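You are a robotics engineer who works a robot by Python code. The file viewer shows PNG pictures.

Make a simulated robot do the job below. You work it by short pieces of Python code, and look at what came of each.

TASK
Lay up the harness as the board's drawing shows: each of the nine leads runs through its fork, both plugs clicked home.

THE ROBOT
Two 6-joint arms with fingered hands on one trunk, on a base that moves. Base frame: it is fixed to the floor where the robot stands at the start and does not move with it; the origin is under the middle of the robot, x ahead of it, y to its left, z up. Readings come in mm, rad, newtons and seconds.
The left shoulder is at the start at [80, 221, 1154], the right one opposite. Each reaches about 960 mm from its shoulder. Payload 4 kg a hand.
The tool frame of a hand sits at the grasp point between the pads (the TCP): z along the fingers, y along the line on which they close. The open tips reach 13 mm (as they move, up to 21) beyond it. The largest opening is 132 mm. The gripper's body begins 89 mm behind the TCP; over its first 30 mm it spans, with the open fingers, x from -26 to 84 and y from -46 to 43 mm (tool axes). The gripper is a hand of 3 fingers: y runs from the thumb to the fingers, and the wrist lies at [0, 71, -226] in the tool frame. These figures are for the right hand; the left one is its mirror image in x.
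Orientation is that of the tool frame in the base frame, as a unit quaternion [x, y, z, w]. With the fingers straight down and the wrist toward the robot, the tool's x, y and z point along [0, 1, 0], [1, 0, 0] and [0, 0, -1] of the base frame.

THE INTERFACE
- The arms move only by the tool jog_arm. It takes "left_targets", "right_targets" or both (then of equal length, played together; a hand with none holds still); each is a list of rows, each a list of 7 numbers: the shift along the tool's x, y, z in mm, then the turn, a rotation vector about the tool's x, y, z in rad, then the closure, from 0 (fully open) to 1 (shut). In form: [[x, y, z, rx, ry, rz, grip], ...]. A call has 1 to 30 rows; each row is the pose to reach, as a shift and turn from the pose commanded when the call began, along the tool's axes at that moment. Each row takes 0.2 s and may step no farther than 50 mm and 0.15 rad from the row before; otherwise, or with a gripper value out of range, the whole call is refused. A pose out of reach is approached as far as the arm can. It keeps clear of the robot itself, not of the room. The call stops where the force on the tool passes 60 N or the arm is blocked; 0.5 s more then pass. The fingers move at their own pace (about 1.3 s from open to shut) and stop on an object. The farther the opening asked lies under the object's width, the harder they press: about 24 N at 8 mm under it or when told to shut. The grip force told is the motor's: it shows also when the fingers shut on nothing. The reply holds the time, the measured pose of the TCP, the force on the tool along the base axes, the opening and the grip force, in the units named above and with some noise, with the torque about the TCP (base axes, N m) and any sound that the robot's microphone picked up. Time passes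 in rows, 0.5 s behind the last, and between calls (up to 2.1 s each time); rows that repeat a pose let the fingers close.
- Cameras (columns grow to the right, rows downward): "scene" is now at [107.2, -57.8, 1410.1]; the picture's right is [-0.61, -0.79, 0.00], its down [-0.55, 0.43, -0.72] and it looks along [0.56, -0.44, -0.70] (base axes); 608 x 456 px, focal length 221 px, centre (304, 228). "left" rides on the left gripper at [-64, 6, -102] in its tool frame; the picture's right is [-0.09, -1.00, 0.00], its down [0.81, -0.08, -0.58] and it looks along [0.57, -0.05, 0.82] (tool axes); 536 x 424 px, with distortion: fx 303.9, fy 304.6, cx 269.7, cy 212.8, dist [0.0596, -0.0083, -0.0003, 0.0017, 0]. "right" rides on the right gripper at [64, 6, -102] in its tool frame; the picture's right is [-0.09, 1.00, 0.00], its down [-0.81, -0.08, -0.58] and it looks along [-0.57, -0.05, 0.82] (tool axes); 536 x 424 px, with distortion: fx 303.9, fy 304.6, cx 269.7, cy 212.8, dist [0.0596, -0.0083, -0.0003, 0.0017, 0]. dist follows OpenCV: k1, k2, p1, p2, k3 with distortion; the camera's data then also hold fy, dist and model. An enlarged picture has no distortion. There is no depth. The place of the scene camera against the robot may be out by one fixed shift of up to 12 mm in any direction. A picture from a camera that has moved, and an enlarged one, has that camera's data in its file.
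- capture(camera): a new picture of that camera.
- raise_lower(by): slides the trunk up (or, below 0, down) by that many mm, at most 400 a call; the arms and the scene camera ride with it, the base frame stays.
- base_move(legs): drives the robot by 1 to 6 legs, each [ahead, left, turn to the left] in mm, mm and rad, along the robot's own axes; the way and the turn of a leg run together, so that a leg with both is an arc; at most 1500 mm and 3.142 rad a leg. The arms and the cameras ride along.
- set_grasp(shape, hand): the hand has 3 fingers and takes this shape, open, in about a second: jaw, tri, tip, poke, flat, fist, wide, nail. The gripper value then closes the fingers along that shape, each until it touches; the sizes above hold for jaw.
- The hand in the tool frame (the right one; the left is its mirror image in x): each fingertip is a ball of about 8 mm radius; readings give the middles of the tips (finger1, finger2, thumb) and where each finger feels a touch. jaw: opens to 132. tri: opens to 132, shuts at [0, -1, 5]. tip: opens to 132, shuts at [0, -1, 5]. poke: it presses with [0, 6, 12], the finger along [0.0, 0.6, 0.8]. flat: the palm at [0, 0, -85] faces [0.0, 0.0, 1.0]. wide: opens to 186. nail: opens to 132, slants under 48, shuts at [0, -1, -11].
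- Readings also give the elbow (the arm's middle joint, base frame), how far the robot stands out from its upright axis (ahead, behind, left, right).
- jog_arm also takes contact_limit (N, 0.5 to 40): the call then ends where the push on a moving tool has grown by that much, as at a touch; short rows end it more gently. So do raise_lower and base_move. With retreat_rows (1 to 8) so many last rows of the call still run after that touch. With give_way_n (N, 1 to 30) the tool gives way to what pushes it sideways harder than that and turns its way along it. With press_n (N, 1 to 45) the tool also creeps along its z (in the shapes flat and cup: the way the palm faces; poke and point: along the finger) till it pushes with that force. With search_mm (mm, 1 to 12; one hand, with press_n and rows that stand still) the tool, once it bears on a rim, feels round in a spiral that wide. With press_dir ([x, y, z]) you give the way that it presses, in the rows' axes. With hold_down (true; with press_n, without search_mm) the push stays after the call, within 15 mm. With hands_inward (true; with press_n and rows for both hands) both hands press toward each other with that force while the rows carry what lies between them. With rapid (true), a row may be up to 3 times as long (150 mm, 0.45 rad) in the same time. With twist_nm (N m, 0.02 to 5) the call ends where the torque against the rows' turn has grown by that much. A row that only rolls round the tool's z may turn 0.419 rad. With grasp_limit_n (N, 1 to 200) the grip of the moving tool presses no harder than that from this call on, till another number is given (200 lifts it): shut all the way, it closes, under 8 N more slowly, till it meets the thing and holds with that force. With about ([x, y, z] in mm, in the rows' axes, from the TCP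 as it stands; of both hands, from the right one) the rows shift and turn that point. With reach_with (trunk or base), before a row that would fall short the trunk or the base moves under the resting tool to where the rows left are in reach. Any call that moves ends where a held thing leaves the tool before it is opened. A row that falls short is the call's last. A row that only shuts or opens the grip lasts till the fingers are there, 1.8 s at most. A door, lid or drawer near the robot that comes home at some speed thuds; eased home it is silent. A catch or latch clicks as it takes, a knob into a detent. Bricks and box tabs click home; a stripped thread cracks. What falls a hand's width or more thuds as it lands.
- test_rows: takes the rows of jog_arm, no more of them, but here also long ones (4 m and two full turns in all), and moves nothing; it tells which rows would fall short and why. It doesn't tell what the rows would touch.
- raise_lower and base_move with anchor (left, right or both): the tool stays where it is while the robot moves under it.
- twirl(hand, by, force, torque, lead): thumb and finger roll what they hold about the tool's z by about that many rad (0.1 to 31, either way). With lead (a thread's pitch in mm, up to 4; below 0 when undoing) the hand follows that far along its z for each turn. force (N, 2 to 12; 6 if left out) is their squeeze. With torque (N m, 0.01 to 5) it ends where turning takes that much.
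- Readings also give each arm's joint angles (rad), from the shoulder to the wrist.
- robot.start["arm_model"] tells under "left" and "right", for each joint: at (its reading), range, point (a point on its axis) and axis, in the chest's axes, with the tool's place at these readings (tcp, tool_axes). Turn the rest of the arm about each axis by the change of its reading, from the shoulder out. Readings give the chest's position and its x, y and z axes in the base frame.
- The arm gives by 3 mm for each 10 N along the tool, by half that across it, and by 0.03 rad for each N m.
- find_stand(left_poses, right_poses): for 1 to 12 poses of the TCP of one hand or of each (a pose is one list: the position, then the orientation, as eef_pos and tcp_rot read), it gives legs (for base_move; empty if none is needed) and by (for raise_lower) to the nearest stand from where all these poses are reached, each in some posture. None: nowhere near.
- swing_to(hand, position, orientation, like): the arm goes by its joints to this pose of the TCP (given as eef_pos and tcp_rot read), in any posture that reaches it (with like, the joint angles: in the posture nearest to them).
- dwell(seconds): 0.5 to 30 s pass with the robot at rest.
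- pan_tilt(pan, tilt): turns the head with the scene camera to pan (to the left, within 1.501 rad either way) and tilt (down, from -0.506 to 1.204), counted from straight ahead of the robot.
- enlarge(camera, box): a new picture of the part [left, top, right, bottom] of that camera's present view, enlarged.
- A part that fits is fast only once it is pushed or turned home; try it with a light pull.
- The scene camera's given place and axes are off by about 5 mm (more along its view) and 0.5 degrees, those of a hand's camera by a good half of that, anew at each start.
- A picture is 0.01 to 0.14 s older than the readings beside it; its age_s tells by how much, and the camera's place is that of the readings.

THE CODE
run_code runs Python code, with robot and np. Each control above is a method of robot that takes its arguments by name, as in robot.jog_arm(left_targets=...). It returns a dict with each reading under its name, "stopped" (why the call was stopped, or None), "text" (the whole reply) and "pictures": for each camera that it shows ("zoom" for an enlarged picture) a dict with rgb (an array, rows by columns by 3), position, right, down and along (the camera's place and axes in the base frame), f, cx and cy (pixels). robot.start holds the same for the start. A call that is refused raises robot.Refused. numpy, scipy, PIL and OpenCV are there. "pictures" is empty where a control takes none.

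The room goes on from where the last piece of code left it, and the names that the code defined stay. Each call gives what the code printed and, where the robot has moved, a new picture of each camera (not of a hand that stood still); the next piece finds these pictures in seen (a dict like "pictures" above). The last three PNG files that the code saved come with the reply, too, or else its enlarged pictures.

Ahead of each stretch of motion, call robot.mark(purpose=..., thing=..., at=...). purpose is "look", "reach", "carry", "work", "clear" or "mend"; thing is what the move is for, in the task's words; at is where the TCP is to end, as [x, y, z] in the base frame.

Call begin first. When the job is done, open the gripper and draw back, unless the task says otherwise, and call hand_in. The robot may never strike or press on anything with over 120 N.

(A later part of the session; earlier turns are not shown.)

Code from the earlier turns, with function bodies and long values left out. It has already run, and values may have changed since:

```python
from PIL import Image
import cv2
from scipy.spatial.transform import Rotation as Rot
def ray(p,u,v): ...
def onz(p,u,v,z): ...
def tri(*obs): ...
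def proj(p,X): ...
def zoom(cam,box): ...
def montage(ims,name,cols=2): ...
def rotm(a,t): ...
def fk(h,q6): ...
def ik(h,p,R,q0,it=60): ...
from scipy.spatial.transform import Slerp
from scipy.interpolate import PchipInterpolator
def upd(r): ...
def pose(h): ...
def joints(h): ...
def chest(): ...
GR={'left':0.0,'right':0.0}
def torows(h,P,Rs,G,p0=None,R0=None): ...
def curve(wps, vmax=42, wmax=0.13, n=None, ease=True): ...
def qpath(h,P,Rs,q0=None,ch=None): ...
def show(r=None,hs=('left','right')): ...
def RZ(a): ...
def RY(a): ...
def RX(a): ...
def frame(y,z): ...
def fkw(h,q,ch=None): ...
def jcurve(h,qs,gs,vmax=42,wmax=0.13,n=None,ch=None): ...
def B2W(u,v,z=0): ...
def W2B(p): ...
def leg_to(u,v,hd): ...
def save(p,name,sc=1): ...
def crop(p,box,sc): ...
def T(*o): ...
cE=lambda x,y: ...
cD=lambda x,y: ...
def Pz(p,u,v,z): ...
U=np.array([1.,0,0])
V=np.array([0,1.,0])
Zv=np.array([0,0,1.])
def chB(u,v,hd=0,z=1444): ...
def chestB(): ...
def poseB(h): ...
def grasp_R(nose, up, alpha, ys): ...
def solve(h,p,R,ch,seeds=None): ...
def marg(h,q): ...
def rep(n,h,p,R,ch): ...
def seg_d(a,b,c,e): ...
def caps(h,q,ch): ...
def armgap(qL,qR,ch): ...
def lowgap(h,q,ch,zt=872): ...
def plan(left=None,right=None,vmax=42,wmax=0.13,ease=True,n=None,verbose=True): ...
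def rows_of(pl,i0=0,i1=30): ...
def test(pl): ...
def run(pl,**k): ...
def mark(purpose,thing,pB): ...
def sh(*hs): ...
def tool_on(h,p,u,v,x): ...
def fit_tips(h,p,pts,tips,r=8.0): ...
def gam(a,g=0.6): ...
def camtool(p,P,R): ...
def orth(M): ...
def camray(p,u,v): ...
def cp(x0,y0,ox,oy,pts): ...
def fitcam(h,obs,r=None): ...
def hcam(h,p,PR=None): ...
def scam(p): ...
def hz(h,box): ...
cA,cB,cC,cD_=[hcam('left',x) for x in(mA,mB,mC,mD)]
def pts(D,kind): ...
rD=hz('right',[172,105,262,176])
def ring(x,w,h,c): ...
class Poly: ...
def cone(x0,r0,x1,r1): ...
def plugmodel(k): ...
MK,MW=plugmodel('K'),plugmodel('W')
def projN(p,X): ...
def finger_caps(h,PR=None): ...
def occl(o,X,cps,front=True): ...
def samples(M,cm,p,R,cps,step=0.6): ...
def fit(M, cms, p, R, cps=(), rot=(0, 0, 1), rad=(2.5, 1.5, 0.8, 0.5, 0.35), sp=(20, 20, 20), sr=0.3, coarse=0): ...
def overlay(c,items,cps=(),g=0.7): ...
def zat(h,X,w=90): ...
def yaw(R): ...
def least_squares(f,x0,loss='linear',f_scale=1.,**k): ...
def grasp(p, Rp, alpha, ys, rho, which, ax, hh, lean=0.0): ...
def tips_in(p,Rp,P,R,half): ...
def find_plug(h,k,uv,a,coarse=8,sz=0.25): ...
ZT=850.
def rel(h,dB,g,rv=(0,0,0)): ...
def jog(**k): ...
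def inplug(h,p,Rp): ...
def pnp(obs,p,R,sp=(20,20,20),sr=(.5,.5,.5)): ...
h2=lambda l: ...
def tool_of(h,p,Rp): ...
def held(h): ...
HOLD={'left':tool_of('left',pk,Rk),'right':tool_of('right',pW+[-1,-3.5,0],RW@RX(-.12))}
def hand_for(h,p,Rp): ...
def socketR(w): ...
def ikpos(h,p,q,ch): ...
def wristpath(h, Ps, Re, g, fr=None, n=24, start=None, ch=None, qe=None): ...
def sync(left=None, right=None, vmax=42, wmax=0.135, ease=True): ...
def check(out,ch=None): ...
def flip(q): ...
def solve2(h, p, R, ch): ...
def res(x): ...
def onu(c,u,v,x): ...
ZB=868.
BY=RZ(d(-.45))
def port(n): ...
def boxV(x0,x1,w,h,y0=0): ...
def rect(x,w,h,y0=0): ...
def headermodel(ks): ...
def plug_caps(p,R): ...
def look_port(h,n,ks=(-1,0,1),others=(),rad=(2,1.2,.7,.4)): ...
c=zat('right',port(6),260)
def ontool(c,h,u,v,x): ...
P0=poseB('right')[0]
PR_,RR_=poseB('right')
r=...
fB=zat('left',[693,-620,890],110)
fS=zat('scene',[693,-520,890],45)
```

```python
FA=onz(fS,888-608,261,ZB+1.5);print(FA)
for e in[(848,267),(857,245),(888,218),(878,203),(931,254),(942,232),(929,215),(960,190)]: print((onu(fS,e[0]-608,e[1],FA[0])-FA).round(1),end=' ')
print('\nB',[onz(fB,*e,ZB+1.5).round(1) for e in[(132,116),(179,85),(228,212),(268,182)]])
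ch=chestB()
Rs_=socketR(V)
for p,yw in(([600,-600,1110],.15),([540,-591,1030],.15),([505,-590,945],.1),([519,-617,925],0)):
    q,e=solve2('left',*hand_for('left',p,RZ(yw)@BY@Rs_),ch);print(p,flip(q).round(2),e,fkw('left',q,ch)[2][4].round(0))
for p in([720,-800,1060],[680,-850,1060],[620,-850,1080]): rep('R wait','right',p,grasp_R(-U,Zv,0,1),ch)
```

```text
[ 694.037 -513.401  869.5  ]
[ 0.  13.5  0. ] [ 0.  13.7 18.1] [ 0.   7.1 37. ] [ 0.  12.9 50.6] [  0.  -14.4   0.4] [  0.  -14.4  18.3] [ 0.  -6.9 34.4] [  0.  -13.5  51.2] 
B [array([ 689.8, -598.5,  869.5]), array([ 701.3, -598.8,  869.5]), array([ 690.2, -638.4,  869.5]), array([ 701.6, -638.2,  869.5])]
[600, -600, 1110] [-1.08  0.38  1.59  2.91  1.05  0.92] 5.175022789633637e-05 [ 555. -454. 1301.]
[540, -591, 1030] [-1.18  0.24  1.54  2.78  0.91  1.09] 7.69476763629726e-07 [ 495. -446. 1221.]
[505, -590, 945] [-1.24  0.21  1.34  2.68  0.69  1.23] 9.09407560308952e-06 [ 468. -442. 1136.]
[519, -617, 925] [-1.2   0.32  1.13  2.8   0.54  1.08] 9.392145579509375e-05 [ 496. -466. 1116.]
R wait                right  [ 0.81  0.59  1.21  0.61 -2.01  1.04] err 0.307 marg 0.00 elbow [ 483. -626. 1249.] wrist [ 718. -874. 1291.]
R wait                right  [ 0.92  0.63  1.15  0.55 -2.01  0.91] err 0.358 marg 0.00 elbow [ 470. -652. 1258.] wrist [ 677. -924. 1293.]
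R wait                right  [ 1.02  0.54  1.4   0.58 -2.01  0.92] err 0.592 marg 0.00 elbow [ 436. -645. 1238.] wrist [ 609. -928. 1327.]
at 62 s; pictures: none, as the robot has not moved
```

```python
PLe,RLe=hand_for('left',[540,-590,1040],RZ(.2)@BY@Rs_);qe=flip(solve2('left',PLe,RLe,ch)[0])
Rw=frame(-U,-Zv)
pl=sync(left=wristpath('left',[[715,-445,1130],[670,-490,1125],[600,-565,1100],PLe],RLe,1,qe=qe),right=wristpath('right',[[810,-750,1060],[760,-830,1070],[700,-860,1065],[650,-860,1060]],Rw,.8));test(pl)
print([round(np.linalg.norm(p-port(6)+[11,0,0])) for p in pl['left'][0][::3]])
```

```text
left rows 53 ikerr 3.581 marg -0.42 dq 5.01 low 16 qend [-1.2   0.24  1.57 -0.41 -0.96 -1.99]
right rows 53 ikerr 0.000 marg 0.37 dq 0.09 low 220 qend [ 1.    0.32  1.63  0.57 -1.53  2.24]
armgap -3 at 30
dist [268. 279. 290. 300. 310. 319. 327. 335. 343. 349. 354. 356. 357. 354. 348. 341. 333. 325. 318. 313. 310. 307. 304. 301. 300. 299. 300.]
left hand would fall short: row 12, 13, 14, 15, 24, 25 (row 12: joint 4, 6 at its end (1 is at the shoulder); short by 8.0 mm and 0.209 rad; the last pose is in reach with the trunk moved by -300.0 mm; with reach_with the robot looks for a place from which the rows are in reach)
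right hand would fall short: row 19, 20, 21, 22, 23, 24, 25, 26, 27, 28, 29, 30 (row 19: joint 6 at its end (1 is at the shoulder); short by 6.0 mm and 2.548 rad; another posture of the arm reaches the last pose; with reach_with the robot looks for a place from which the rows are in reach)
[341, 340, 339, 337, 336, 334, 332, 330, 329, 327, 325, 325, 327, 330, 334, 337, 339, 342]
at 62 s; pictures: scene
```

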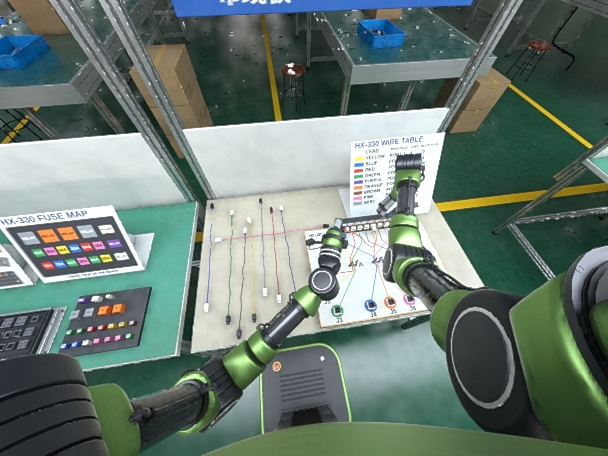

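```python
def torows(h,P,Rs,G,p0=None,R0=None):
    if p0 is None: p0,R0=pose(h)
    out=[];prev=np.zeros(3)
    for p,R,g in zip(P,Rs,G):
        rv=Rot.from_matrix(R0.T@R).as_rotvec();a=np.linalg.norm(rv)
        if a>1e-6: rv=min([rv*(a+2*np.pi*k)/a for k in(0,-1,1)],key=lambda x:np.linalg.norm(x-prev))
        prev=rv;out.append([*map(float,R0.T@(p-p0)),*map(float,rv),float(np.clip(g,0,1))])
    return out
def wristpath(h,Ps,Re,g,fr=None,n=24,ch=None,qe=None):
    ch=ch or chestB();p0,R0=poseB(h);q0=qpath(h,[p0],[R0],ch=ch)[0][0]
    Ps=np.r_[[p0],np.array(Ps,float)]
    if qe is None:
        qe,e=solve(h,Ps[-1],Re,ch)
        if e>2e-3: print('END NOT IN REACH',h,e,qe)
    elif len(qe)==3: qe=np.r_[q0[:3],qe]
    T_=np.linspace(0,1,len(Ps));f=PchipInterpolator(T_,Ps);W=[];q=q0.copy();G=np.r_[GR[h],np.broadcast_to(g,len(Ps)-1)]
    for t in np.linspace(0,1,n+1)[1:]:
        s_=t if fr is None else np.interp(t,T_,[0]+list(fr))
        q[3:]=(q0+(qe-q0)*s_)[3:];q=ikpos(h,f(t),q,ch);W.append((f(t),fkw(h,q,ch)[1],np.interp(t,T_,G)))
    if Re is not None: W[-1]=(Ps[-1],Re,G[-1])
    return W
pl=sync(left=wristpath('left',[[715,-445,1130],[670,-490,1125],[600,-565,1100],PLe],RLe,1,qe=qe),right=wristpath('right',[[810,-750,1060],[765,-830,1070],[720,-870,1075],[690,-890,1080]],None,.8,qe=[-.1,-1.3,-.9]));test(pl)
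```

```text
left rows 16 ikerr 0.000 marg 0.13 dq 0.08 low 212 qend [-1.2   0.24  1.57  2.73  0.96  1.15]
right rows 16 ikerr 0.000 marg 0.37 dq 0.11 low 213 qend [ 0.95  0.08  1.81 -0.1  -1.3  -0.9 ]
armgap 30 at 14
dist [272. 300. 328. 350. 357. 335. 331. 341.]
every row is in reach
at 62 s; pictures: scene
```

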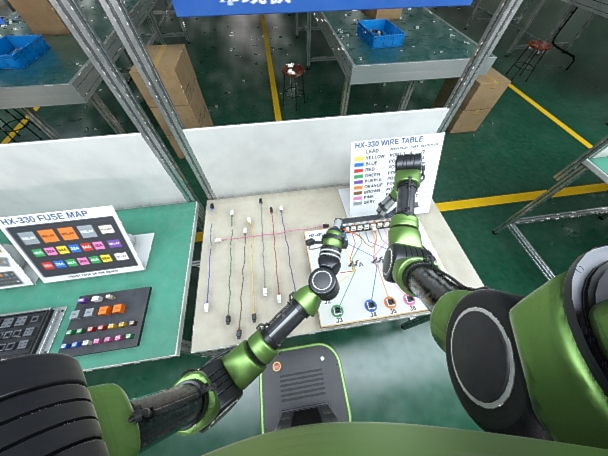

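```python
pl=sync(left=wristpath('left',[[715,-445,1130],[670,-490,1125],[600,-565,1100],PLe],RLe,1,qe=qe),right=wristpath('right',[[810,-770,1060],[760,-880,1070],[700,-960,1080],[650,-1010,1090]],None,.8,qe=[-.1,-1.3,-.9]))
mark('carry','orange lead into fork B',PLe)
r=run(pl);sh()
FB=np.array([694.5,-619,ZB])
a=zat('scene',FB+[20,0,30],70);b=zat('left',FB+[0,0,50],260);montage([a['rgb'],b['rgb']],'a.png')
```

```text
left rows 17 ikerr 0.000 marg 0.13 dq 0.08 low 212 qend [-1.2   0.24  1.57  2.73  0.96  1.15]
right rows 17 ikerr 0.000 marg 0.37 dq 0.10 low 225 qend [ 1.11  0.29  1.57 -0.1  -1.3  -0.9 ]
armgap 48 at 16
dist [273. 308. 345. 379. 403. 406. 410. 431. 445.]
["left joints allow a turn about the tool's z of: [0.175, -1.396]", "right joints allow a turn about the tool's z of: [4.363, -1.571]"]
t 65.9 left [ 543.9 -581.  1041.5] F [ 0.4  0.8 -0.3] w 7.1 gf 23.9 tips [[-11.5, -2.2, -0.2], [12.3, 14.3, 5.1], [-0.2, -7.4, 3.2]] [('left_touch', [None, [9.2, 9.5, 3.9], [1.3, -2.2, 2.7]])]
t 65.9 right [  649.1 -1011.5  1092.2] F [0.6 0.6 0.3] w 26.5 gf 0.0 tips [[11.6, 21.0, 5.1], [-11.8, 21.4, 5.4], [0.2, -21.9, 4.7]] []
at 66 s; pictures: scene, right, left, a.png
```

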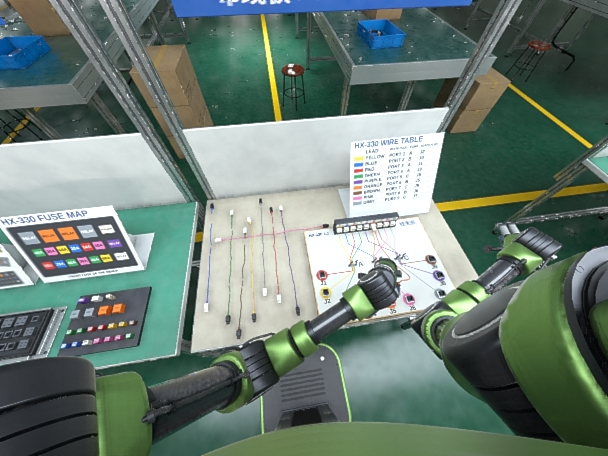

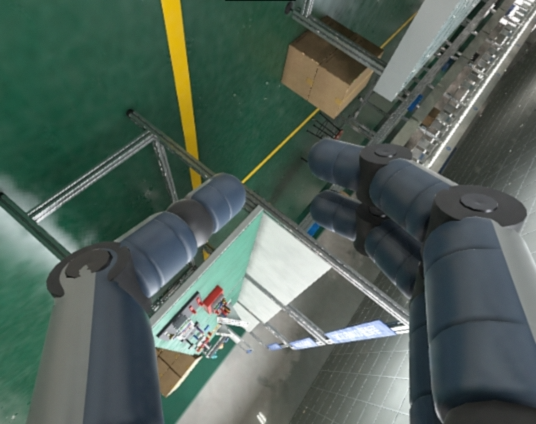

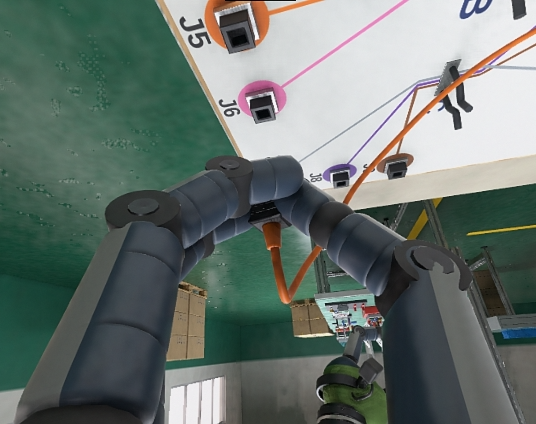

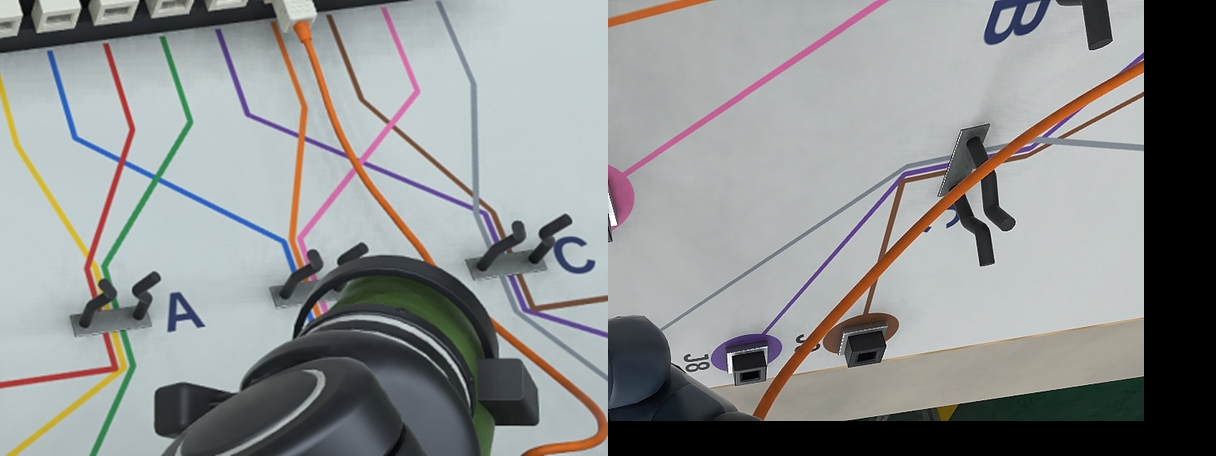

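```python
def dense(l,n=20): l=np.array(l,float);return PchipInterpolator(np.arange(len(l)),l)(np.linspace(0,len(l)-1,n*len(l)))
def stereo(c1,l1,c2,l2):
    D=dense(l2);out=[]
    for u,v in l1:
        rs=[tri((c1,u,v),(c2,*x)) for x in D];o1,d1=ray(c1,u,v)
        es=[np.linalg.norm(np.cross(X-o1,d1)) for X,_ in rs];k=int(np.argmin(es));out.append(np.r_[rs[k][0],es[k]])
    return np.array(out).round(1)
sp_=[(305,40),(318,90),(338,140),(365,185),(400,225),(432,262),(495,322),(550,365),(600,410)]
print(stereo(b,[(u-608,v) for u,v in[(1144,65),(1080,103),(1020,140),(950,197),(880,265),(810,345),(762,415)]],a,sp_))
print('forkC check',tri((b,966-608,160),(a,507,266)))
MS=dict(polys=[Poly(boxV(0,14.5,21,21))],segs=rect(0,21,21)+rect(0,13.8,13.8))
RS=BY@socketR(V)
J={1:[669.5,-371.8],2:[596.4,-372.6],3:[518.4,-402.3],4:[518.3,-536.7],5:[518.3,-616.6],6:[517.5,-696.2],7:[516.4,-834.2],8:[591.4,-864.3],9:[666.6,-862]}
J={k:np.r_[v,885.] for k,v in J.items()}
cps=finger_caps('left');ims=[]
for k in(5,6):
    c=zat('left',J[k],90);p,R,e=fit(MS,c,J[k],RS,cps,rot=(1,0,0),rad=(3,2,1,.5,.4),sp=(5,5,1),sr=.01);print(k,p.round(1),e);ims.append(overlay(c,[(MS,p,R)]))
montage(ims,'a.png')
```

```text
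[[ 722.2 -653.3  907.6    0.1]
 [ 702.6 -657.6  913.7    0. ]
 [ 682.2 -660.2  921.9    0.2]
 [ 654.8 -662.4  938.5    0.4]
 [ 626.9 -663.2  960.4    0.3]
 [ 598.9 -663.4  986.4    0.2]
 [ 579.3 -656.2 1012.3    0.2]]
forkC check (array([ 695.661, -725.602,  865.961]), [3.1, 3.1])
5 [ 521.6 -617.8  887.1] 0.0803858839681952
6 [ 520.1 -697.7  886.6] 0.1260713692347449
at 66 s; pictures: a.png
```

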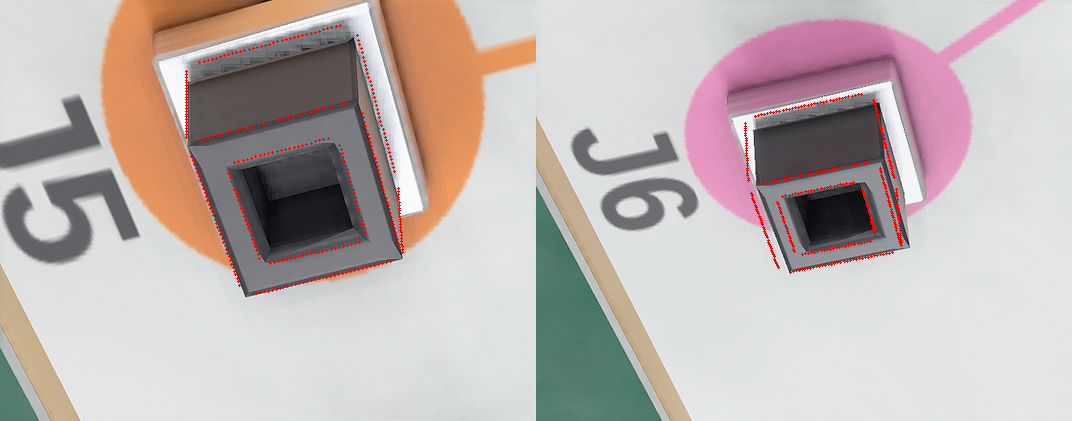

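```python
FK={'A':np.array([695.,-514,ZB]),'B':np.array([694.5,-619,ZB]),'C':np.array([693.5,-724,ZB])}
PRONG=np.array([[0,s_*y,z] for s_ in(1,-1) for y,z in zip(np.interp(np.arange(2,53,2.5),[0,19,37,52],[14,14,7,13.3]),np.arange(2,53,2.5))])
def skew(v): 
    M=np.zeros(v.shape[:-1]+(3,3));M[...,0,1]=-v[...,2];M[...,0,2]=v[...,1];M[...,1,0]=v[...,2];M[...,1,2]=-v[...,0];M[...,2,0]=-v[...,1];M[...,2,1]=v[...,0];return M
class Cable:
    # chain from the white plug's boot to the black plug's boot; unit weight per mm, EI=lg^3
    def __init__(s,L,lg=55,gj=0.7,n=28):
        s.n=n;s.l=L/n;s.k=lg**3/s.l*np.tile([gj,1,1],n+1);s.k[:3]*=2;s.k[-3:]*=2;s.Q=np.tile(np.eye(3),(n+1,1,1));s.Qw=None
    def state(s,Q):
        Rs=np.empty_like(Q);R=s.Ra
        for i in range(s.n+1): R=R@Q[i];Rs[i]=R
        X=s.a+np.r_[np.zeros((1,3)),np.cumsum(Rs[:-1,:,0]*s.l,0)];return Rs,X
    def terms(s,Q,obs,jac):
        Rs,X=s.state(Q);n=s.n;th=Rot.from_matrix(Q).as_rotvec().ravel()
        ep=X[-1]-s.b;er=Rot.from_matrix(Rs[-1]@s.Rb.T).as_rotvec();kp,kr,kc=300.,3e5,60.
        t=np.arange(0,n,1/5);i=t.astype(int);Y=X[i]+(X[i+1]-X[i])*(t-i)[:,None]
        zf=np.where((Y[:,0]>472)&(Y[:,0]<900)&(Y[:,1]<-328)&(Y[:,1]>-910),ZB+2.2,np.where(Y[:,0]>465,ZT+2.2,0))
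        cons=[(k,Zv,zf[k]-Y[k,2]) for k in np.nonzero(Y[:,2]<zf)[0]]
        if len(obs):
            D=Y[:,None]-obs[None,:,:3];dn=np.linalg.norm(D,axis=2);pen=obs[None,:,3]+2.2-dn
            cons+=[(k,D[k,m]/dn[k,m],pen[k,m]) for k,m in zip(*np.nonzero(pen>0))]
        E=.5*(s.k*th*th).sum()+s.l*X[:,2].sum()+.5*kp*ep@ep+.5*kr*er@er+.5*kc*sum(c_[2]**2 for c_ in cons)
        if not jac: return E
        Jp=lambda y,m:np.concatenate([(-skew(y-X[:m+1])@Rs[:m+1]).transpose(1,0,2).reshape(3,-1),np.zeros((3,3*(n-m)))],1)
        Je=Jp(X[-1],n);Jr=Rs.transpose(1,0,2).reshape(3,-1)
        Sx=np.cumsum(X[::-1],0)[::-1]-X*np.arange(n+1,0,-1)[:,None]
        g=s.k*th+np.einsum('ijk,ij->ik',Rs,np.cross(Sx,Zv)).ravel()*s.l+kp*Je.T@ep+kr*Jr.T@er
        H=np.diag(s.k)+kp*Je.T@Je+kr*Jr.T@Jr
        for k,nn,pe in cons: j=nn@Jp(Y[k],i[k]);g-=kc*pe*j;H+=kc*np.outer(j,j)
        return E,g,H
    def relax(s,W,K,obs=(),it=25):
        s.a=W[0]-24*W[1][:,0];s.Ra=W[1]@RZ(np.pi);s.b=K[0]-24*K[1][:,0];s.Rb=K[1];lam=1e3
        for _ in range(it):
            E,g,H=s.terms(s.Q,obs,True)
            for _ in range(8):
                dq=-np.linalg.solve(H+lam*np.eye(len(g)),g);Qn=s.Q@Rot.from_rotvec(dq.reshape(-1,3)).as_matrix()
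                En=s.terms(Qn,obs,False)
                if En<E: s.Q=Qn;lam=max(lam/3,100);break
                lam*=4
            if abs(E-En)<.02: break
        s.X=s.state(s.Q)[1];s.T=300*np.linalg.norm(s.X[-1]-s.b);return s.X
    def at(s,u):
        X=s.X;k=np.nonzero((X[:-1,0]>=u)&(X[1:,0]<u))[0]
        if not len(k): return np.full(3,np.nan)
        k=k[0];return X[k]+(X[k+1]-X[k])*(X[k,0]-u)/(X[k,0]-X[k+1,0])
def hand_obs(h,PR,tips=None):
    P,R=PR;o=[]
    for a_,b_,r_ in finger_caps(h,PR): o+=[np.r_[a_+(b_-a_)*t,9.] for t in np.linspace(0,1,6)]
    s_=1 if h=='right' else -1
    return np.array(o+[np.r_[P+R@[0,0,-125],42],np.r_[P+R@[64*s_,6,-110],20]])
def forks_obs(names='ABC'): return np.array([np.r_[FK[k]+p,2.6] for k in names for p in PRONG])
def blend(A,B,t): return A[0]+(B[0]-A[0])*t,Slerp([0,1],Rot.from_matrix([A[1],B[1]]))(t).as_matrix()
def seat(n): return port(n)-BY[:,0]*11,BY
def hand_of(h,K): return hand_for(h,*K)
def init_cable(L,W,Ks,h,**k):
    # start straight behind the white plug, then walk the black plug through the poses Ks
    cb=Cable(L,**k);K0=(W[0]-W[1][:,0]*(L+44),W[1]@RZ(np.pi));cb.relax(W,K0)
    for K in Ks:
        for t in np.linspace(0,1,9)[1:]:
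            Kt=blend(K0,K,t);cb.relax(W,Kt,hand_obs(h,hand_of(h,Kt)),12)
        K0=K
    cb.relax(W,K0,hand_obs(h,hand_of(h,K0)),80);return cb
import time,copy
obsC=stereo(b,[(u-608,v) for u,v in[(1144,65),(1080,103),(1020,140),(950,197),(880,265),(810,345),(762,415)]],a,sp_)[:,:3]
Kn=held('left')
for lg in(40,55,70):
  for sgn in(1,-1):
    t0=time.time();K1=(np.array([440,-600,1000.]),RZ(np.pi)@RX(sgn*np.pi/2)) 
    cb=init_cable(402,seat(6),[K1,Kn] if sgn*0==0 else None,'left',lg=lg)
    Dn=dense(cb.X,5);print(lg,sgn,cb.at(694.5).round(0),cb.at(627).round(0),'err',np.array([np.linalg.norm(Dn-o,axis=1).min() for o in obsC]).round(0),round(time.time()-t0,1))
```

```text
40 1 [ 694. -628.  874.] [ 627. -613.  929.] err [42. 50. 54. 55. 55. 57. 53.] 1.2
40 -1 [ 694. -629.  874.] [ 627. -614.  928.] err [42. 50. 53. 55. 54. 56. 52.] 1.5
55 1 [ 694. -633.  885.] [ 627. -619.  950.] err [33. 39. 42. 44. 45. 49. 48.] 1.2
55 -1 [ 694. -634.  885.] [ 627. -620.  950.] err [33. 39. 41. 43. 44. 48. 47.] 0.9
70 1 [ 694. -642.  899.] [ 627. -633.  978.] err [19. 23. 24. 26. 30. 40. 43.] 0.9
70 -1 [ 694. -643.  899.] [ 627. -634.  978.] err [18. 22. 23. 25. 29. 39. 42.] 0.9
at 66 s; pictures: none, as the robot has not moved
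```

```python
K1=(np.array([440,-600,1000.]),RZ(np.pi))
for lg in(70,85,100,130):
  for gj in(.7,1.5):
   for L in(398,408):
    cb=init_cable(L,seat(6),[K1,Kn],'left',lg=lg,gj=gj)
    Dn=dense(cb.X,5);print(lg,gj,L,cb.at(694.5).round(0),cb.at(627).round(0),cb.at(579).round(0),'err',np.array([np.linalg.norm(Dn-o,axis=1).min() for o in obsC]).round(0))
```

```text
70 0.7 398 [ 694. -643.  904.] [ 627. -633.  984.] [ 579. -612. 1073.] err [16. 19. 21. 24. 30. 40. 44.]
70 0.7 408 [ 694. -644.  894.] [ 627. -636.  968.] [ 579. -615. 1071.] err [22. 26. 26. 25. 27. 36. 40.]
70 1.5 398 [ 694. -644.  904.] [ 627. -637.  981.] [ 579. -616. 1071.] err [15. 18. 19. 22. 27. 37. 40.]
70 1.5 408 [ 694. -646.  895.] [ 627. -640.  966.] [ 579. -618. 1070.] err [21. 24. 24. 22. 23. 32. 36.]
85 0.7 398 [ 694. -651.  926.] [ 627. -643. 1024.] [ 579. -616. 1084.] err [ 3.  8. 14. 22. 32. 45. 50.]
85 0.7 408 [ 694. -655.  915.] [ 627. -651. 1008.] [ 579. -622. 1083.] err [ 5.  4.  6. 12. 22. 36. 43.]
85 1.5 398 [ 694. -653.  927.] [ 627. -646. 1021.] [ 579. -619. 1083.] err [ 3.  8. 13. 21. 31. 43. 48.]
85 1.5 408 [ 694. -656.  916.] [ 627. -653. 1007.] [ 579. -622. 1083.] err [ 4.  3.  5. 11. 22. 36. 42.]
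100 0.7 398 [ 694. -655.  952.] [ 627. -642. 1056.] [ 579. -616. 1092.] err [17. 23. 31. 40. 50. 62. 65.]
100 0.7 408 [ 694. -661.  943.] [ 627. -653. 1049.] [ 579. -621. 1093.] err [12. 17. 23. 32. 43. 55. 60.]
100 1.5 398 [ 694. -657.  952.] [ 627. -646. 1052.] [ 579. -618. 1091.] err [17. 23. 30. 39. 49. 60. 63.]
100 1.5 408 [ 694. -661.  942.] [ 627. -654. 1047.] [ 579. -622. 1093.] err [12. 17. 23. 32. 42. 54. 59.]
130 0.7 398 [ 694. -654.  985.] [ 627. -636. 1078.] [ 579. -612. 1097.] err [30. 39. 48. 60. 71. 81. 82.]
130 0.7 408 [ 694. -660.  982.] [ 627. -643. 1081.] [ 579. -616. 1100.] err [28. 36. 46. 57. 69. 80. 82.]
130 1.5 398 [ 694. -657.  982.] [ 627. -641. 1074.] [ 579. -615. 1096.] err [29. 38. 47. 58. 68. 78. 78.]
130 1.5 408 [ 694. -663.  979.] [ 627. -647. 1078.] [ 579. -618. 1099.] err [28. 36. 45. 56. 67. 77. 79.]
at 66 s; pictures: none, as the robot has not moved
```

```python
cb0=init_cable(410,seat(6),[K1,Kn],'left',lg=82,gj=1.2);print(cb0.at(694.5).round(0),Kn[0].round(0))
def walk(cb,W,K0,Ks,h,obs=None,steps=6,u=694.5,hand=True,verbose=True):
    cb=copy.deepcopy(cb)
    for K in Ks:
        tr=[]
        for t in np.linspace(0,1,steps+1)[1:]:
            Kt=blend(K0,K,t);o=hand_obs(h,hand_of(h,Kt)) if hand else np.zeros((0,4))
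            if obs is not None: o=np.r_[o,obs]
            cb.relax(W,Kt,o,25);tr.append(tuple(int(x) if x==x else 0 for x in cb.at(u)[1:].round(0)))
        if verbose: print(np.round(K[0]),tr,'T %.0f'%cb.T,'zmax %.0f'%cb.X[:,2].max())
        K0=K
    return cb
Ky=lambda p,yw=.2:(np.array(p,float),RZ(yw)@RS)
for p in([540,-500,1050],[530,-510,1060],[520,-520,1060],[550,-480,1070],[500,-540,1040]): walk(cb0,seat(6),Kn,[Ky(p)],'left')
print()
walk(cb0,seat(6),Kn,[Ky([520,-520,1060]),Ky([490,-540,940],.1),Ky([520,-617,925],0),Ky([520,-617,896],0)],'left')
```

```text
[ 694. -654.  909.] [ 540. -591. 1038.]
[ 540. -500. 1050.] [(-647, 912), (-640, 915), (-634, 920), (-627, 925), (-619, 932), (-610, 940)] T 387 zmax 1094
[ 530. -510. 1060.] [(-648, 914), (-641, 919), (-634, 925), (-627, 934), (-618, 942), (-609, 952)] T 474 zmax 1102
[ 520. -520. 1060.] [(-649, 914), (-641, 920), (-634, 926), (-628, 935), (-620, 944), (-612, 954)] T 530 zmax 1101
[ 550. -480. 1070.] [(-648, 915), (-638, 921), (-628, 929), (-618, 940), (-606, 952), (-592, 967)] T 541 zmax 1110
[ 500. -540. 1040.] [(-649, 912), (-644, 916), (-638, 920), (-633, 927), (-627, 933), (-621, 940)] T 493 zmax 1082

[ 520. -520. 1060.] [(-649, 914), (-641, 920), (-634, 926), (-628, 935), (-620, 944), (-612, 954)] T 530 zmax 1101
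[ 490. -540.  940.] [(-618, 936), (-623, 921), (-627, 907), (-631, 896), (-633, 887), (-635, 878)] T 277 zmax 991
[ 520. -617.  925.] [(-642, 872), (-651, 870), (-660, 870), (-668, 870), (-676, 870), (-684, 870)] T 223 zmax 981
[ 520. -617.  896.] [(-685, 870), (-687, 870), (-689, 870), (-690, 870), (-692, 870), (-693, 870)] T 213 zmax 956
at 66 s; pictures: none, as the robot has not moved
```

```python
Ks=[Ky([530,-572,1068]),Ky([518,-520,1052])]
cb1=walk(cb0,seat(6),Kn,Ks,'left',forks_obs())
pl=plan(left=[(*hand_of('left',K),1) for K in Ks],vmax=25)
mark('carry','orange lead into fork B',hand_of('left',Ks[-1])[0])
r=run(pl);sh('left')
a=zat('scene',FK['B']+[10,0,30],70);b=zat('left',FK['B']+[0,0,50],200)
def draw(c,X,col=(255,0,0),im=None):
    im=np.ascontiguousarray(c['rgb'].copy() if im is None else im)
    for u,v in projN(c,X):
        if abs(u)<5000 and abs(v)<5000: cv2.circle(im,(int(u),int(v)),2,col,-1)
    return im
montage([draw(a,cb1.X),draw(b,cb1.X)],'a.png')
```

```text
[ 530. -572. 1068.] [(-651, 913), (-648, 918), (-646, 924), (-643, 929), (-640, 935), (-637, 942)] T 369 zmax 1112
[ 518. -520. 1052.] [(-633, 942), (-629, 942), (-626, 943), (-622, 944), (-618, 945), (-613, 947)] T 480 zmax 1094
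left rows 6 ikerr 0.000 marg 0.10 dq 0.08 low 209 qend [-1.18  0.06  1.85  2.77  1.04  1.1 ]
armgap 48
["left joints allow a turn about the tool's z of: [0.175, -1.396]"]
t 67.6 left [ 523.3 -509.2 1057. ] F [ 0.2 -0.3 -0.4] w 7.1 gf 24.2 tips [[-11.5, -2.2, -0.2], [12.3, 14.3, 5.1], [-0.2, -7.4, 3.2]] [('left_touch', [None, [9.2, 10.5, 4.2], [1.3, -2.7, 2.7]])]
at 68 s; pictures: scene, left, a.png
```

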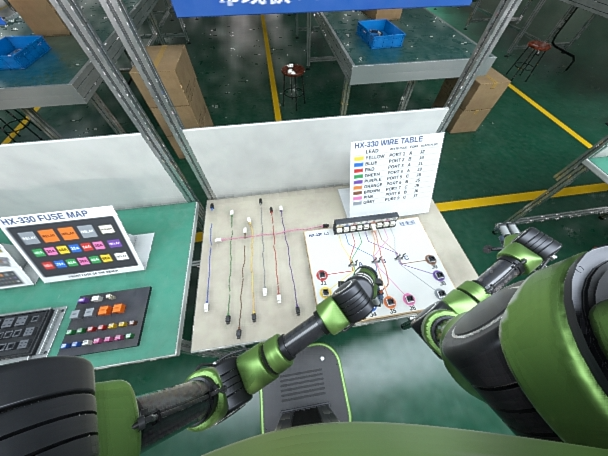

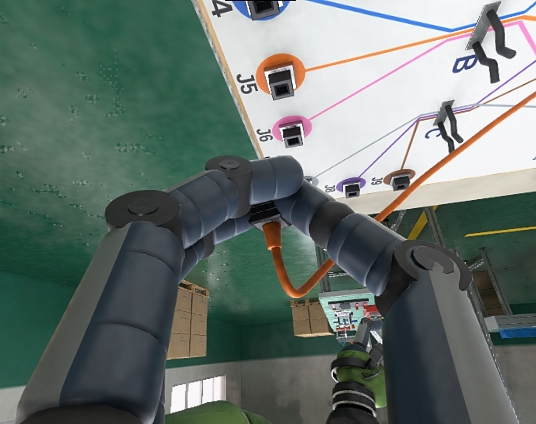

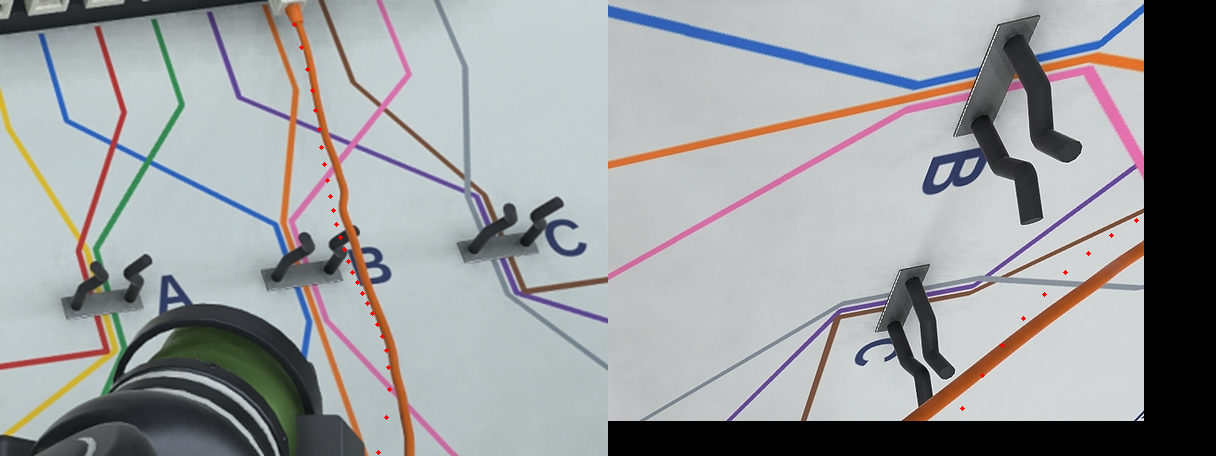

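```python
Kn=held('left')
J[5]=np.array([521.,-617.5,886])
Ks=[Ky([503,-512,1000],.17),Ky([497,-505,955],.12),Ky([505,-545,935],.08),Ky([518,-600,930],.03),Ky(J[5]+[0,0,32],0.01)]
cb2=walk(cb1,seat(6),Kn,Ks,'left',forks_obs())
pl=plan(left=[(*hand_of('left',K),1) for K in Ks],vmax=22);test(pl)
```

```text
[ 503. -512. 1000.] [(-613, 942), (-615, 935), (-616, 929), (-617, 924), (-618, 919), (-618, 915)] T 356 zmax 1046
[ 497. -505.  955.] [(-619, 910), (-619, 906), (-619, 902), (-620, 898), (-621, 895), (-621, 891)] T 299 zmax 1004
[ 505. -545.  935.] [(-625, 887), (-628, 882), (-628, 877), (-629, 872), (-629, 870), (-629, 870)] T 236 zmax 988
[ 518. -600.  930.] [(-629, 870), (-629, 870), (-629, 870), (-629, 870), (-629, 870), (-629, 870)] T 214 zmax 988
[ 521. -618.  918.] [(-629, 870), (-629, 870), (-629, 870), (-629, 870), (-629, 870), (-629, 870)] T 211 zmax 978
left rows 12 ikerr 0.000 marg 0.08 dq 0.09 low 80 qend [-1.19  0.33  1.09  2.78  0.52  1.11]
armgap 67
every row is in reach
at 68 s; pictures: scene
```

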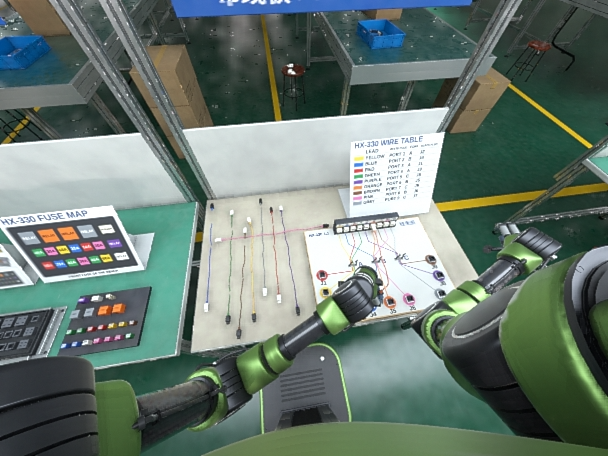

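```python
Ks=[Ky([503,-506,1000],.17),Ky([497,-498,950],.12),Ky([505,-545,935],.08),Ky([518,-600,930],.03),Ky(J[5]+[0,0,34],0.01)]
pl=plan(left=[(*hand_of('left',K),1) for K in Ks],vmax=22)
mark('carry','orange lead through fork B to J5',hand_of('left',Ks[-1])[0])
r=run(pl);sh('left')
a=zat('scene',FK['B']+[-30,0,30],90);cL=hz('left',[205,95,345,265]);save(cL,'b.png',2)
Image.fromarray(draw(a,cb2.X)).save('a.png')
```

```text
left rows 13 ikerr 0.000 marg 0.08 dq 0.09 low 82 qend [-1.19  0.33  1.1   2.78  0.53  1.1 ]
armgap 66
["left joints allow a turn about the tool's z of: [0.0, -1.396]"]
t 70.9 left [ 527.1 -609.7  925.1] F [ 0.2 -1.1 -0.7] w 7.1 gf 24.5 tips [[-11.5, -2.2, -0.2], [12.3, 14.3, 5.1], [-0.2, -7.4, 3.2]] [('left_touch', [None, [9.4, 10.7, 3.9], [0.9, -2.8, 3.4]])]
at 71 s; pictures: scene, left, b.png, a.png
```

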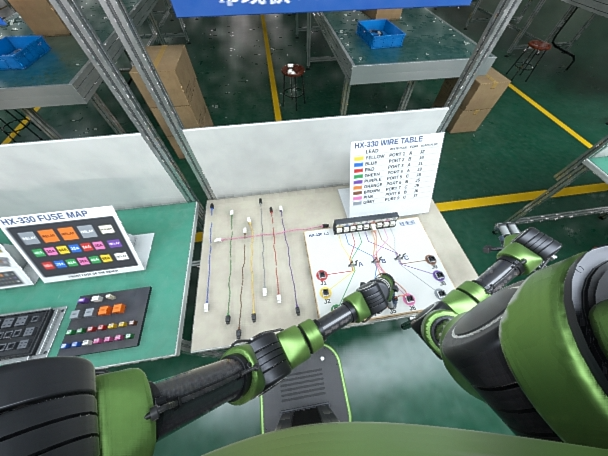

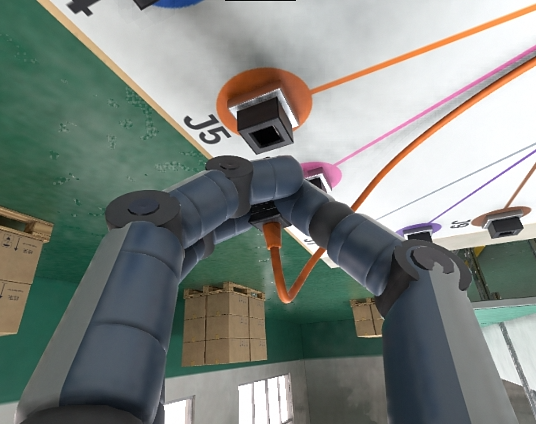

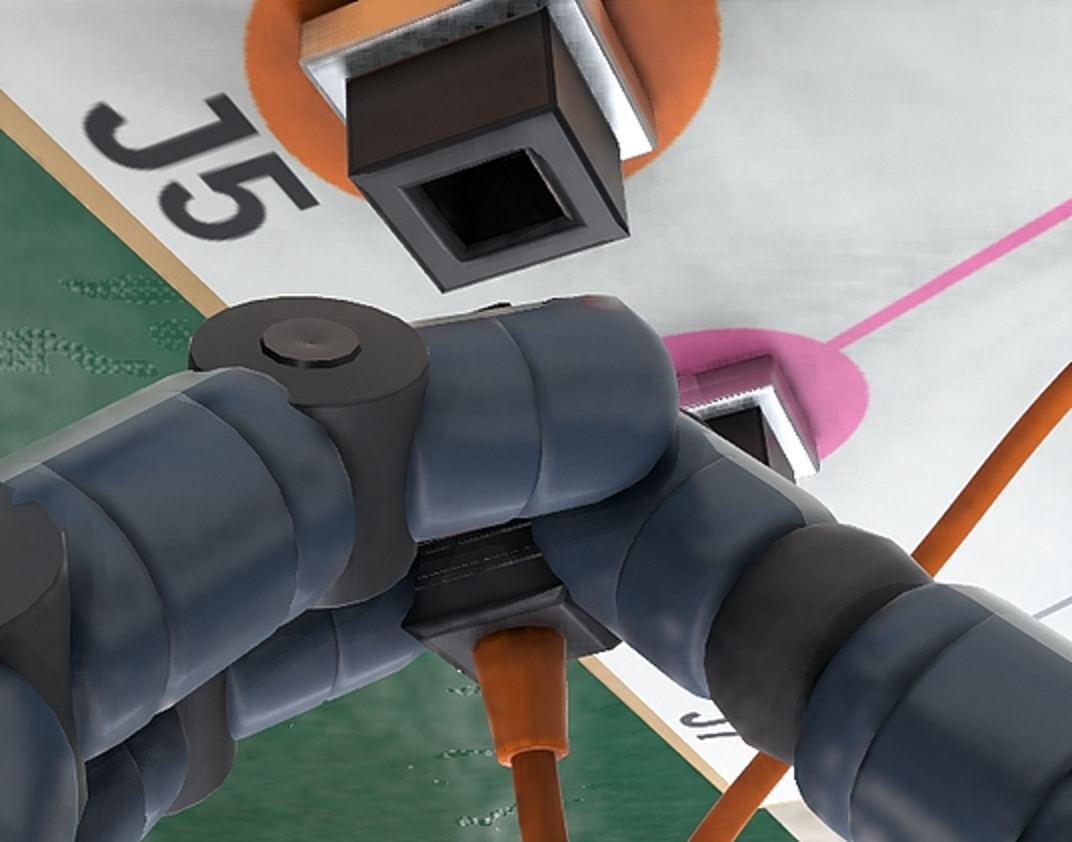

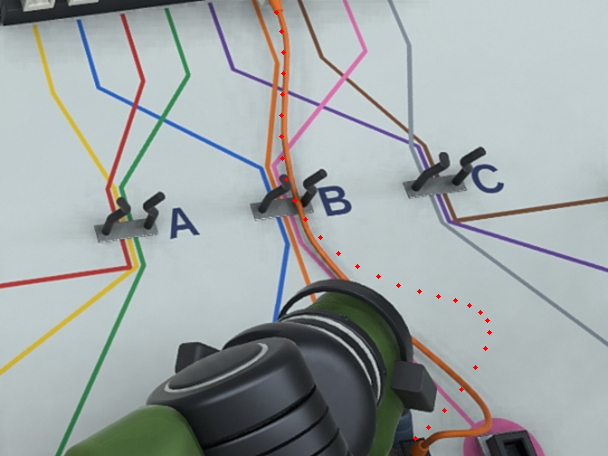

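```python
pk,Rk=held('left')
ps,Rs2=pnp([(cL,h2([((0,10.5,10.5),(350,175)),((0,-10.5,10.5),(556,108)),((0,-10.5,-10.5),(630,235)),((0,10.5,-10.5),(443,293))]))],J[5],RS,sp=(5,5,5),sr=(.02,.003,.003));print(ps,np.degrees(Rot.from_matrix(RS.T@Rs2).as_rotvec()))
MS=dict(polys=[Poly(boxV(0,12.2,21,21))],segs=rect(0,13.8,13.8))
ps2,Rs3,e=fit(MS,cL,ps,RS,(),rot=(1,0,0),rad=(.8,.5,.4),sp=(5,5,5),sr=.01);print(ps2,e)
cL2=hz('left',[228,185,308,248]);Image.fromarray(overlay(cL2,[(MK,pk,Rk)],g=.6)).resize((1072,842),Image.BICUBIC).save('a.png')
sJ=zat('scene',pk,28);Image.fromarray(overlay(sJ,[(MK,pk,Rk),(MS,ps2,RS)],g=.7)).save('b.png')
```

```text
pnp rms mm 0.09
[ 522.513 -620.044  884.533] [ 0.019 -0.016 -0.021]
[ 522.445 -619.984  884.583] 0.10110338015071374
at 71 s; pictures: a.png, b.png
```

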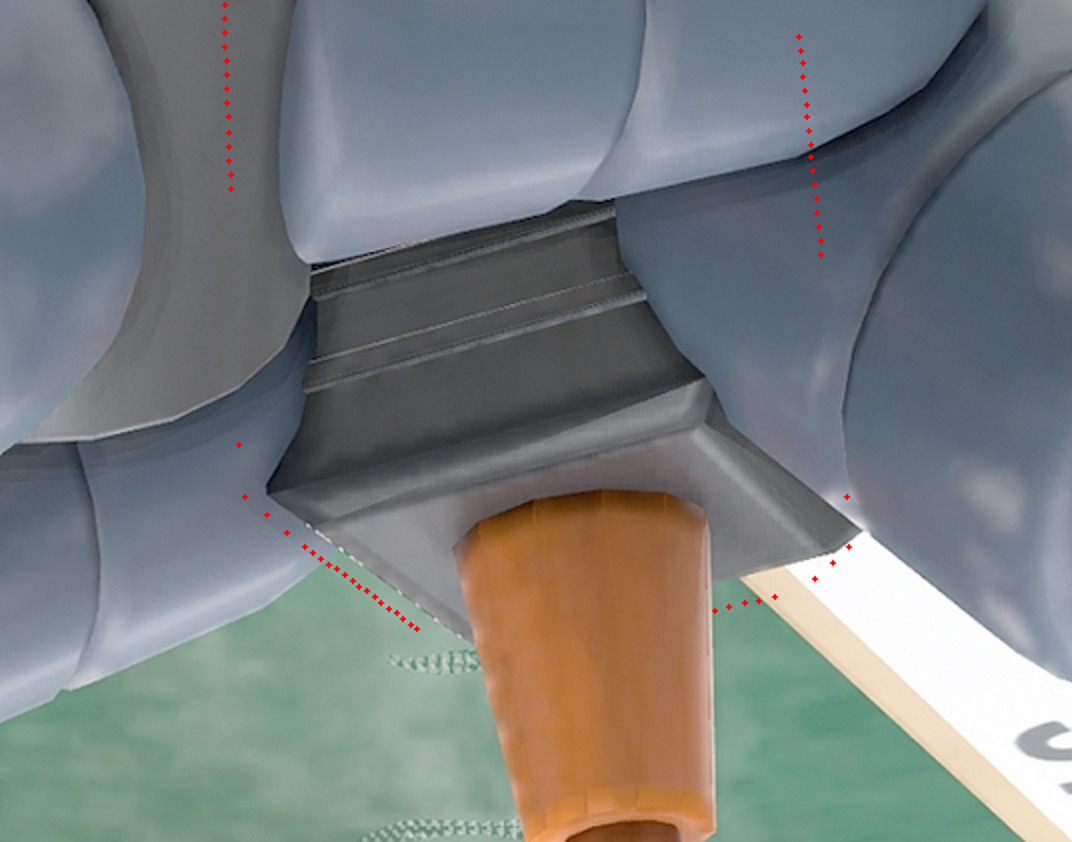

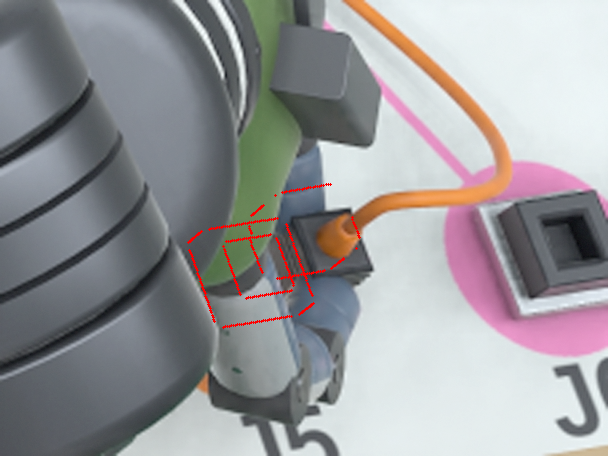

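```python
print('boot end',W2B([0,0,0])+onz(rD,750-536,437-421,857)-[549.3,-252.4,857],onz(cA,497/2,833/2,857)-[1006.1,-295.4,857])
pk2,Rk2=pnp([(cL2,h2([((-9.6,7.5,7.3),(268,490)),((-11,6.1,6.6),(325,530)),((-11,-6.1,6.6),(695,430)),((-9.6,-7.2,7.7),(708,378)),((-9.6,-7.5,-7.3),(862,531)),((-11,-6.1,-6.6),(832,552)),((-22.5,0,0),(622,838))]))],pk,Rk,sp=(3,3,3),sr=(.1,.1,.1))
print(pk.round(1),pk2.round(1),np.degrees(Rot.from_matrix(RS.T@Rk2).as_rotvec()).round(1),'nose',(pk2+20*Rk2[:,0]-ps2).round(1));inplug('left',pk2,Rk2)
sJ2=zat('scene',pk+[0,-25,0],36)
p6,_,e=fit(MS,sJ2,ps2+BY@[0,-80,0],RS,(),rot=(1,0,0),rad=(5,4,3,2,1,.7),sp=(10,10,.01),sr=.01);print(p6-(ps2+BY@[0,-80,0]))
sJ3=dict(sJ2);sJ3['position']=sJ2['position']-(p6-(ps2+BY@[0,-80,0]))
Image.fromarray(overlay(sJ3,[(MK,pk2,Rk2),(MS,ps2+BY@[0,-80,0],RS)],g=.6)).resize((1216,912),Image.BICUBIC).save('b.png')
```

```text
boot end [21.191  0.147  0.   ] [-21.079   0.625   0.   ]
pnp rms mm 0.42
[ 521.4 -618.4  921.3] [ 520.  -623.3  918.6] [ 0.3 -1.6  1.9] nose [-3.1 -2.7 14. ]
left tips [[-1.1, -13.9, 21.5], [-5.9, 12.1, 8.6], [-4.7, -13.0, 9.1]] touch [None, [-6.0, 7.5, 9.8], [-4.3, -8.4, 10.3]]
[-5.112  1.11   0.   ]
at 71 s; pictures: b.png
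```

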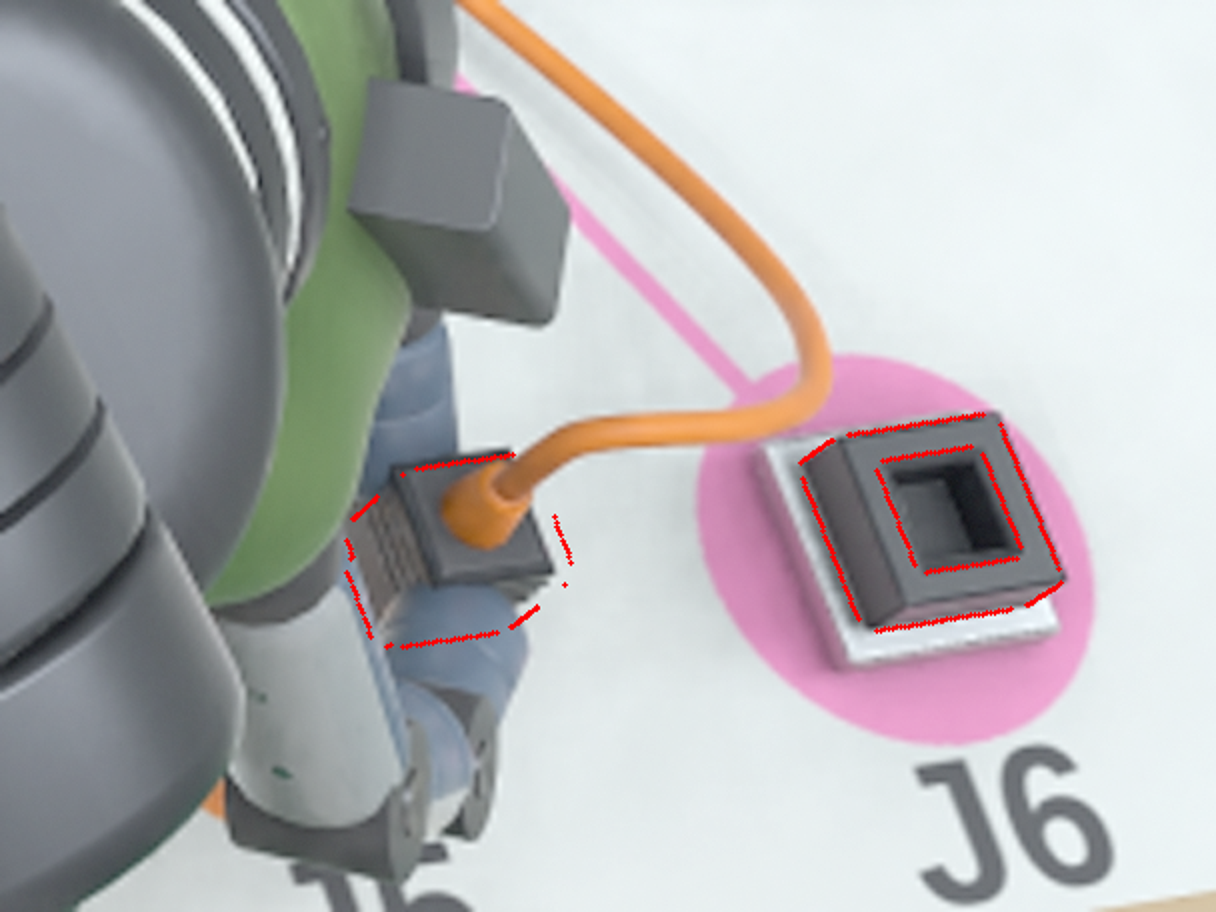

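```python
oL_=(cL2,h2([((-9.6,7.5,7.3),(268,490)),((-11,6.1,6.6),(325,530)),((-11,-6.1,6.6),(695,430)),((-9.6,-7.2,7.7),(708,378)),((-9.6,-7.5,-7.3),(862,531)),((-11,-6.1,-6.6),(832,552)),((-21.1,0,0),(622,838))]))
oS_=(sJ3,h2([((-9.7,-7.3,7.8),(392,466)),((-9.7,-7.3,-7.8),(512,450)),((-9.7,7.3,-7.8),(554,570))]))
for ob in([oL_],[oL_,oS_]):
    pk2,Rk2=pnp(ob,pk,Rk,sp=(3,3,3),sr=(.1,.1,.1))
    print(pk2.round(1),np.degrees(Rot.from_matrix(RS.T@Rk2).as_rotvec()).round(1),'nose',(pk2+20*Rk2[:,0]-ps2).round(1));inplug('left',pk2,Rk2)
```

```text
pnp rms mm 0.19
[ 521.1 -620.   920.2] [ 0.9 -2.3  2.1] nose [-2.   0.8 15.6]
left tips [[0.6, -12.7, 18.3], [-4.3, 13.2, 5.2], [-3.1, -11.9, 6.0]] touch [None, [-4.4, 8.6, 6.4], [-2.7, -7.3, 7.0]]
pnp rms mm 0.26
[ 520.8 -620.9  919.6] [ 1.  -3.2  1.5] nose [-2.1  0.2 15.1]
left tips [[0.5, -13.0, 19.2], [-4.8, 12.9, 6.2], [-3.4, -12.2, 7.0]] touch [None, [-4.9, 8.3, 7.4], [-3.1, -7.6, 8.0]]
at 71 s; pictures: none, as the robot has not moved
```

```python
pk2,Rk2=pnp([oL_],pk,Rk,sp=(3,3,3),sr=(.1,.1,.1));HOLD['left']=tool_of('left',pk2+[0,-.2,0],Rk2);J[5]=ps2.copy()
def insertK(h,ps,Rs_,zs,lim):
    rows=[hand_for(h,ps+[0,0,20.1+z],Rs_) for z in zs]
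    P0,R0=poseB(h);r=jog(**{h+'_targets':torows(h,[x[0] for x in rows],[x[1] for x in rows],[1]*len(rows),P0,R0)},contact_limit=lim);sh(h)
    p,R=held(h);print('nose - socket',(p+20.1*R[:,0]-ps).round(1));return r
mark('work','black plug of the orange lead into J5',hand_for('left',ps2+[0,0,11],RS)[0])
r=insertK('left',ps2,RS,[10,5,1.5,-2,-5,-8,-11],8)
save(hz('left',[205,115,345,265]),'a.png')
```

```text
pnp rms mm 0.19
["stopped in row 7 (left hand): the force on the tool changed by as much as was asked; the commanded pose now lies on the row's line, as far along as the tool got"]
t 73.0 left [ 527.5 -610.7  904.2] F [-0.5  1.5 -2. ] w 7.1 gf 23.7 tips [[-11.5, -2.2, -0.2], [12.3, 15.3, 4.6], [0.2, -7.6, 2.4]] [('left_touch', [None, [8.5, 10.0, 4.1], [0.7, -2.9, 2.9]])]
nose - socket [-0.5 -1.5 -5.2]
at 73 s; pictures: scene, left, a.png
```

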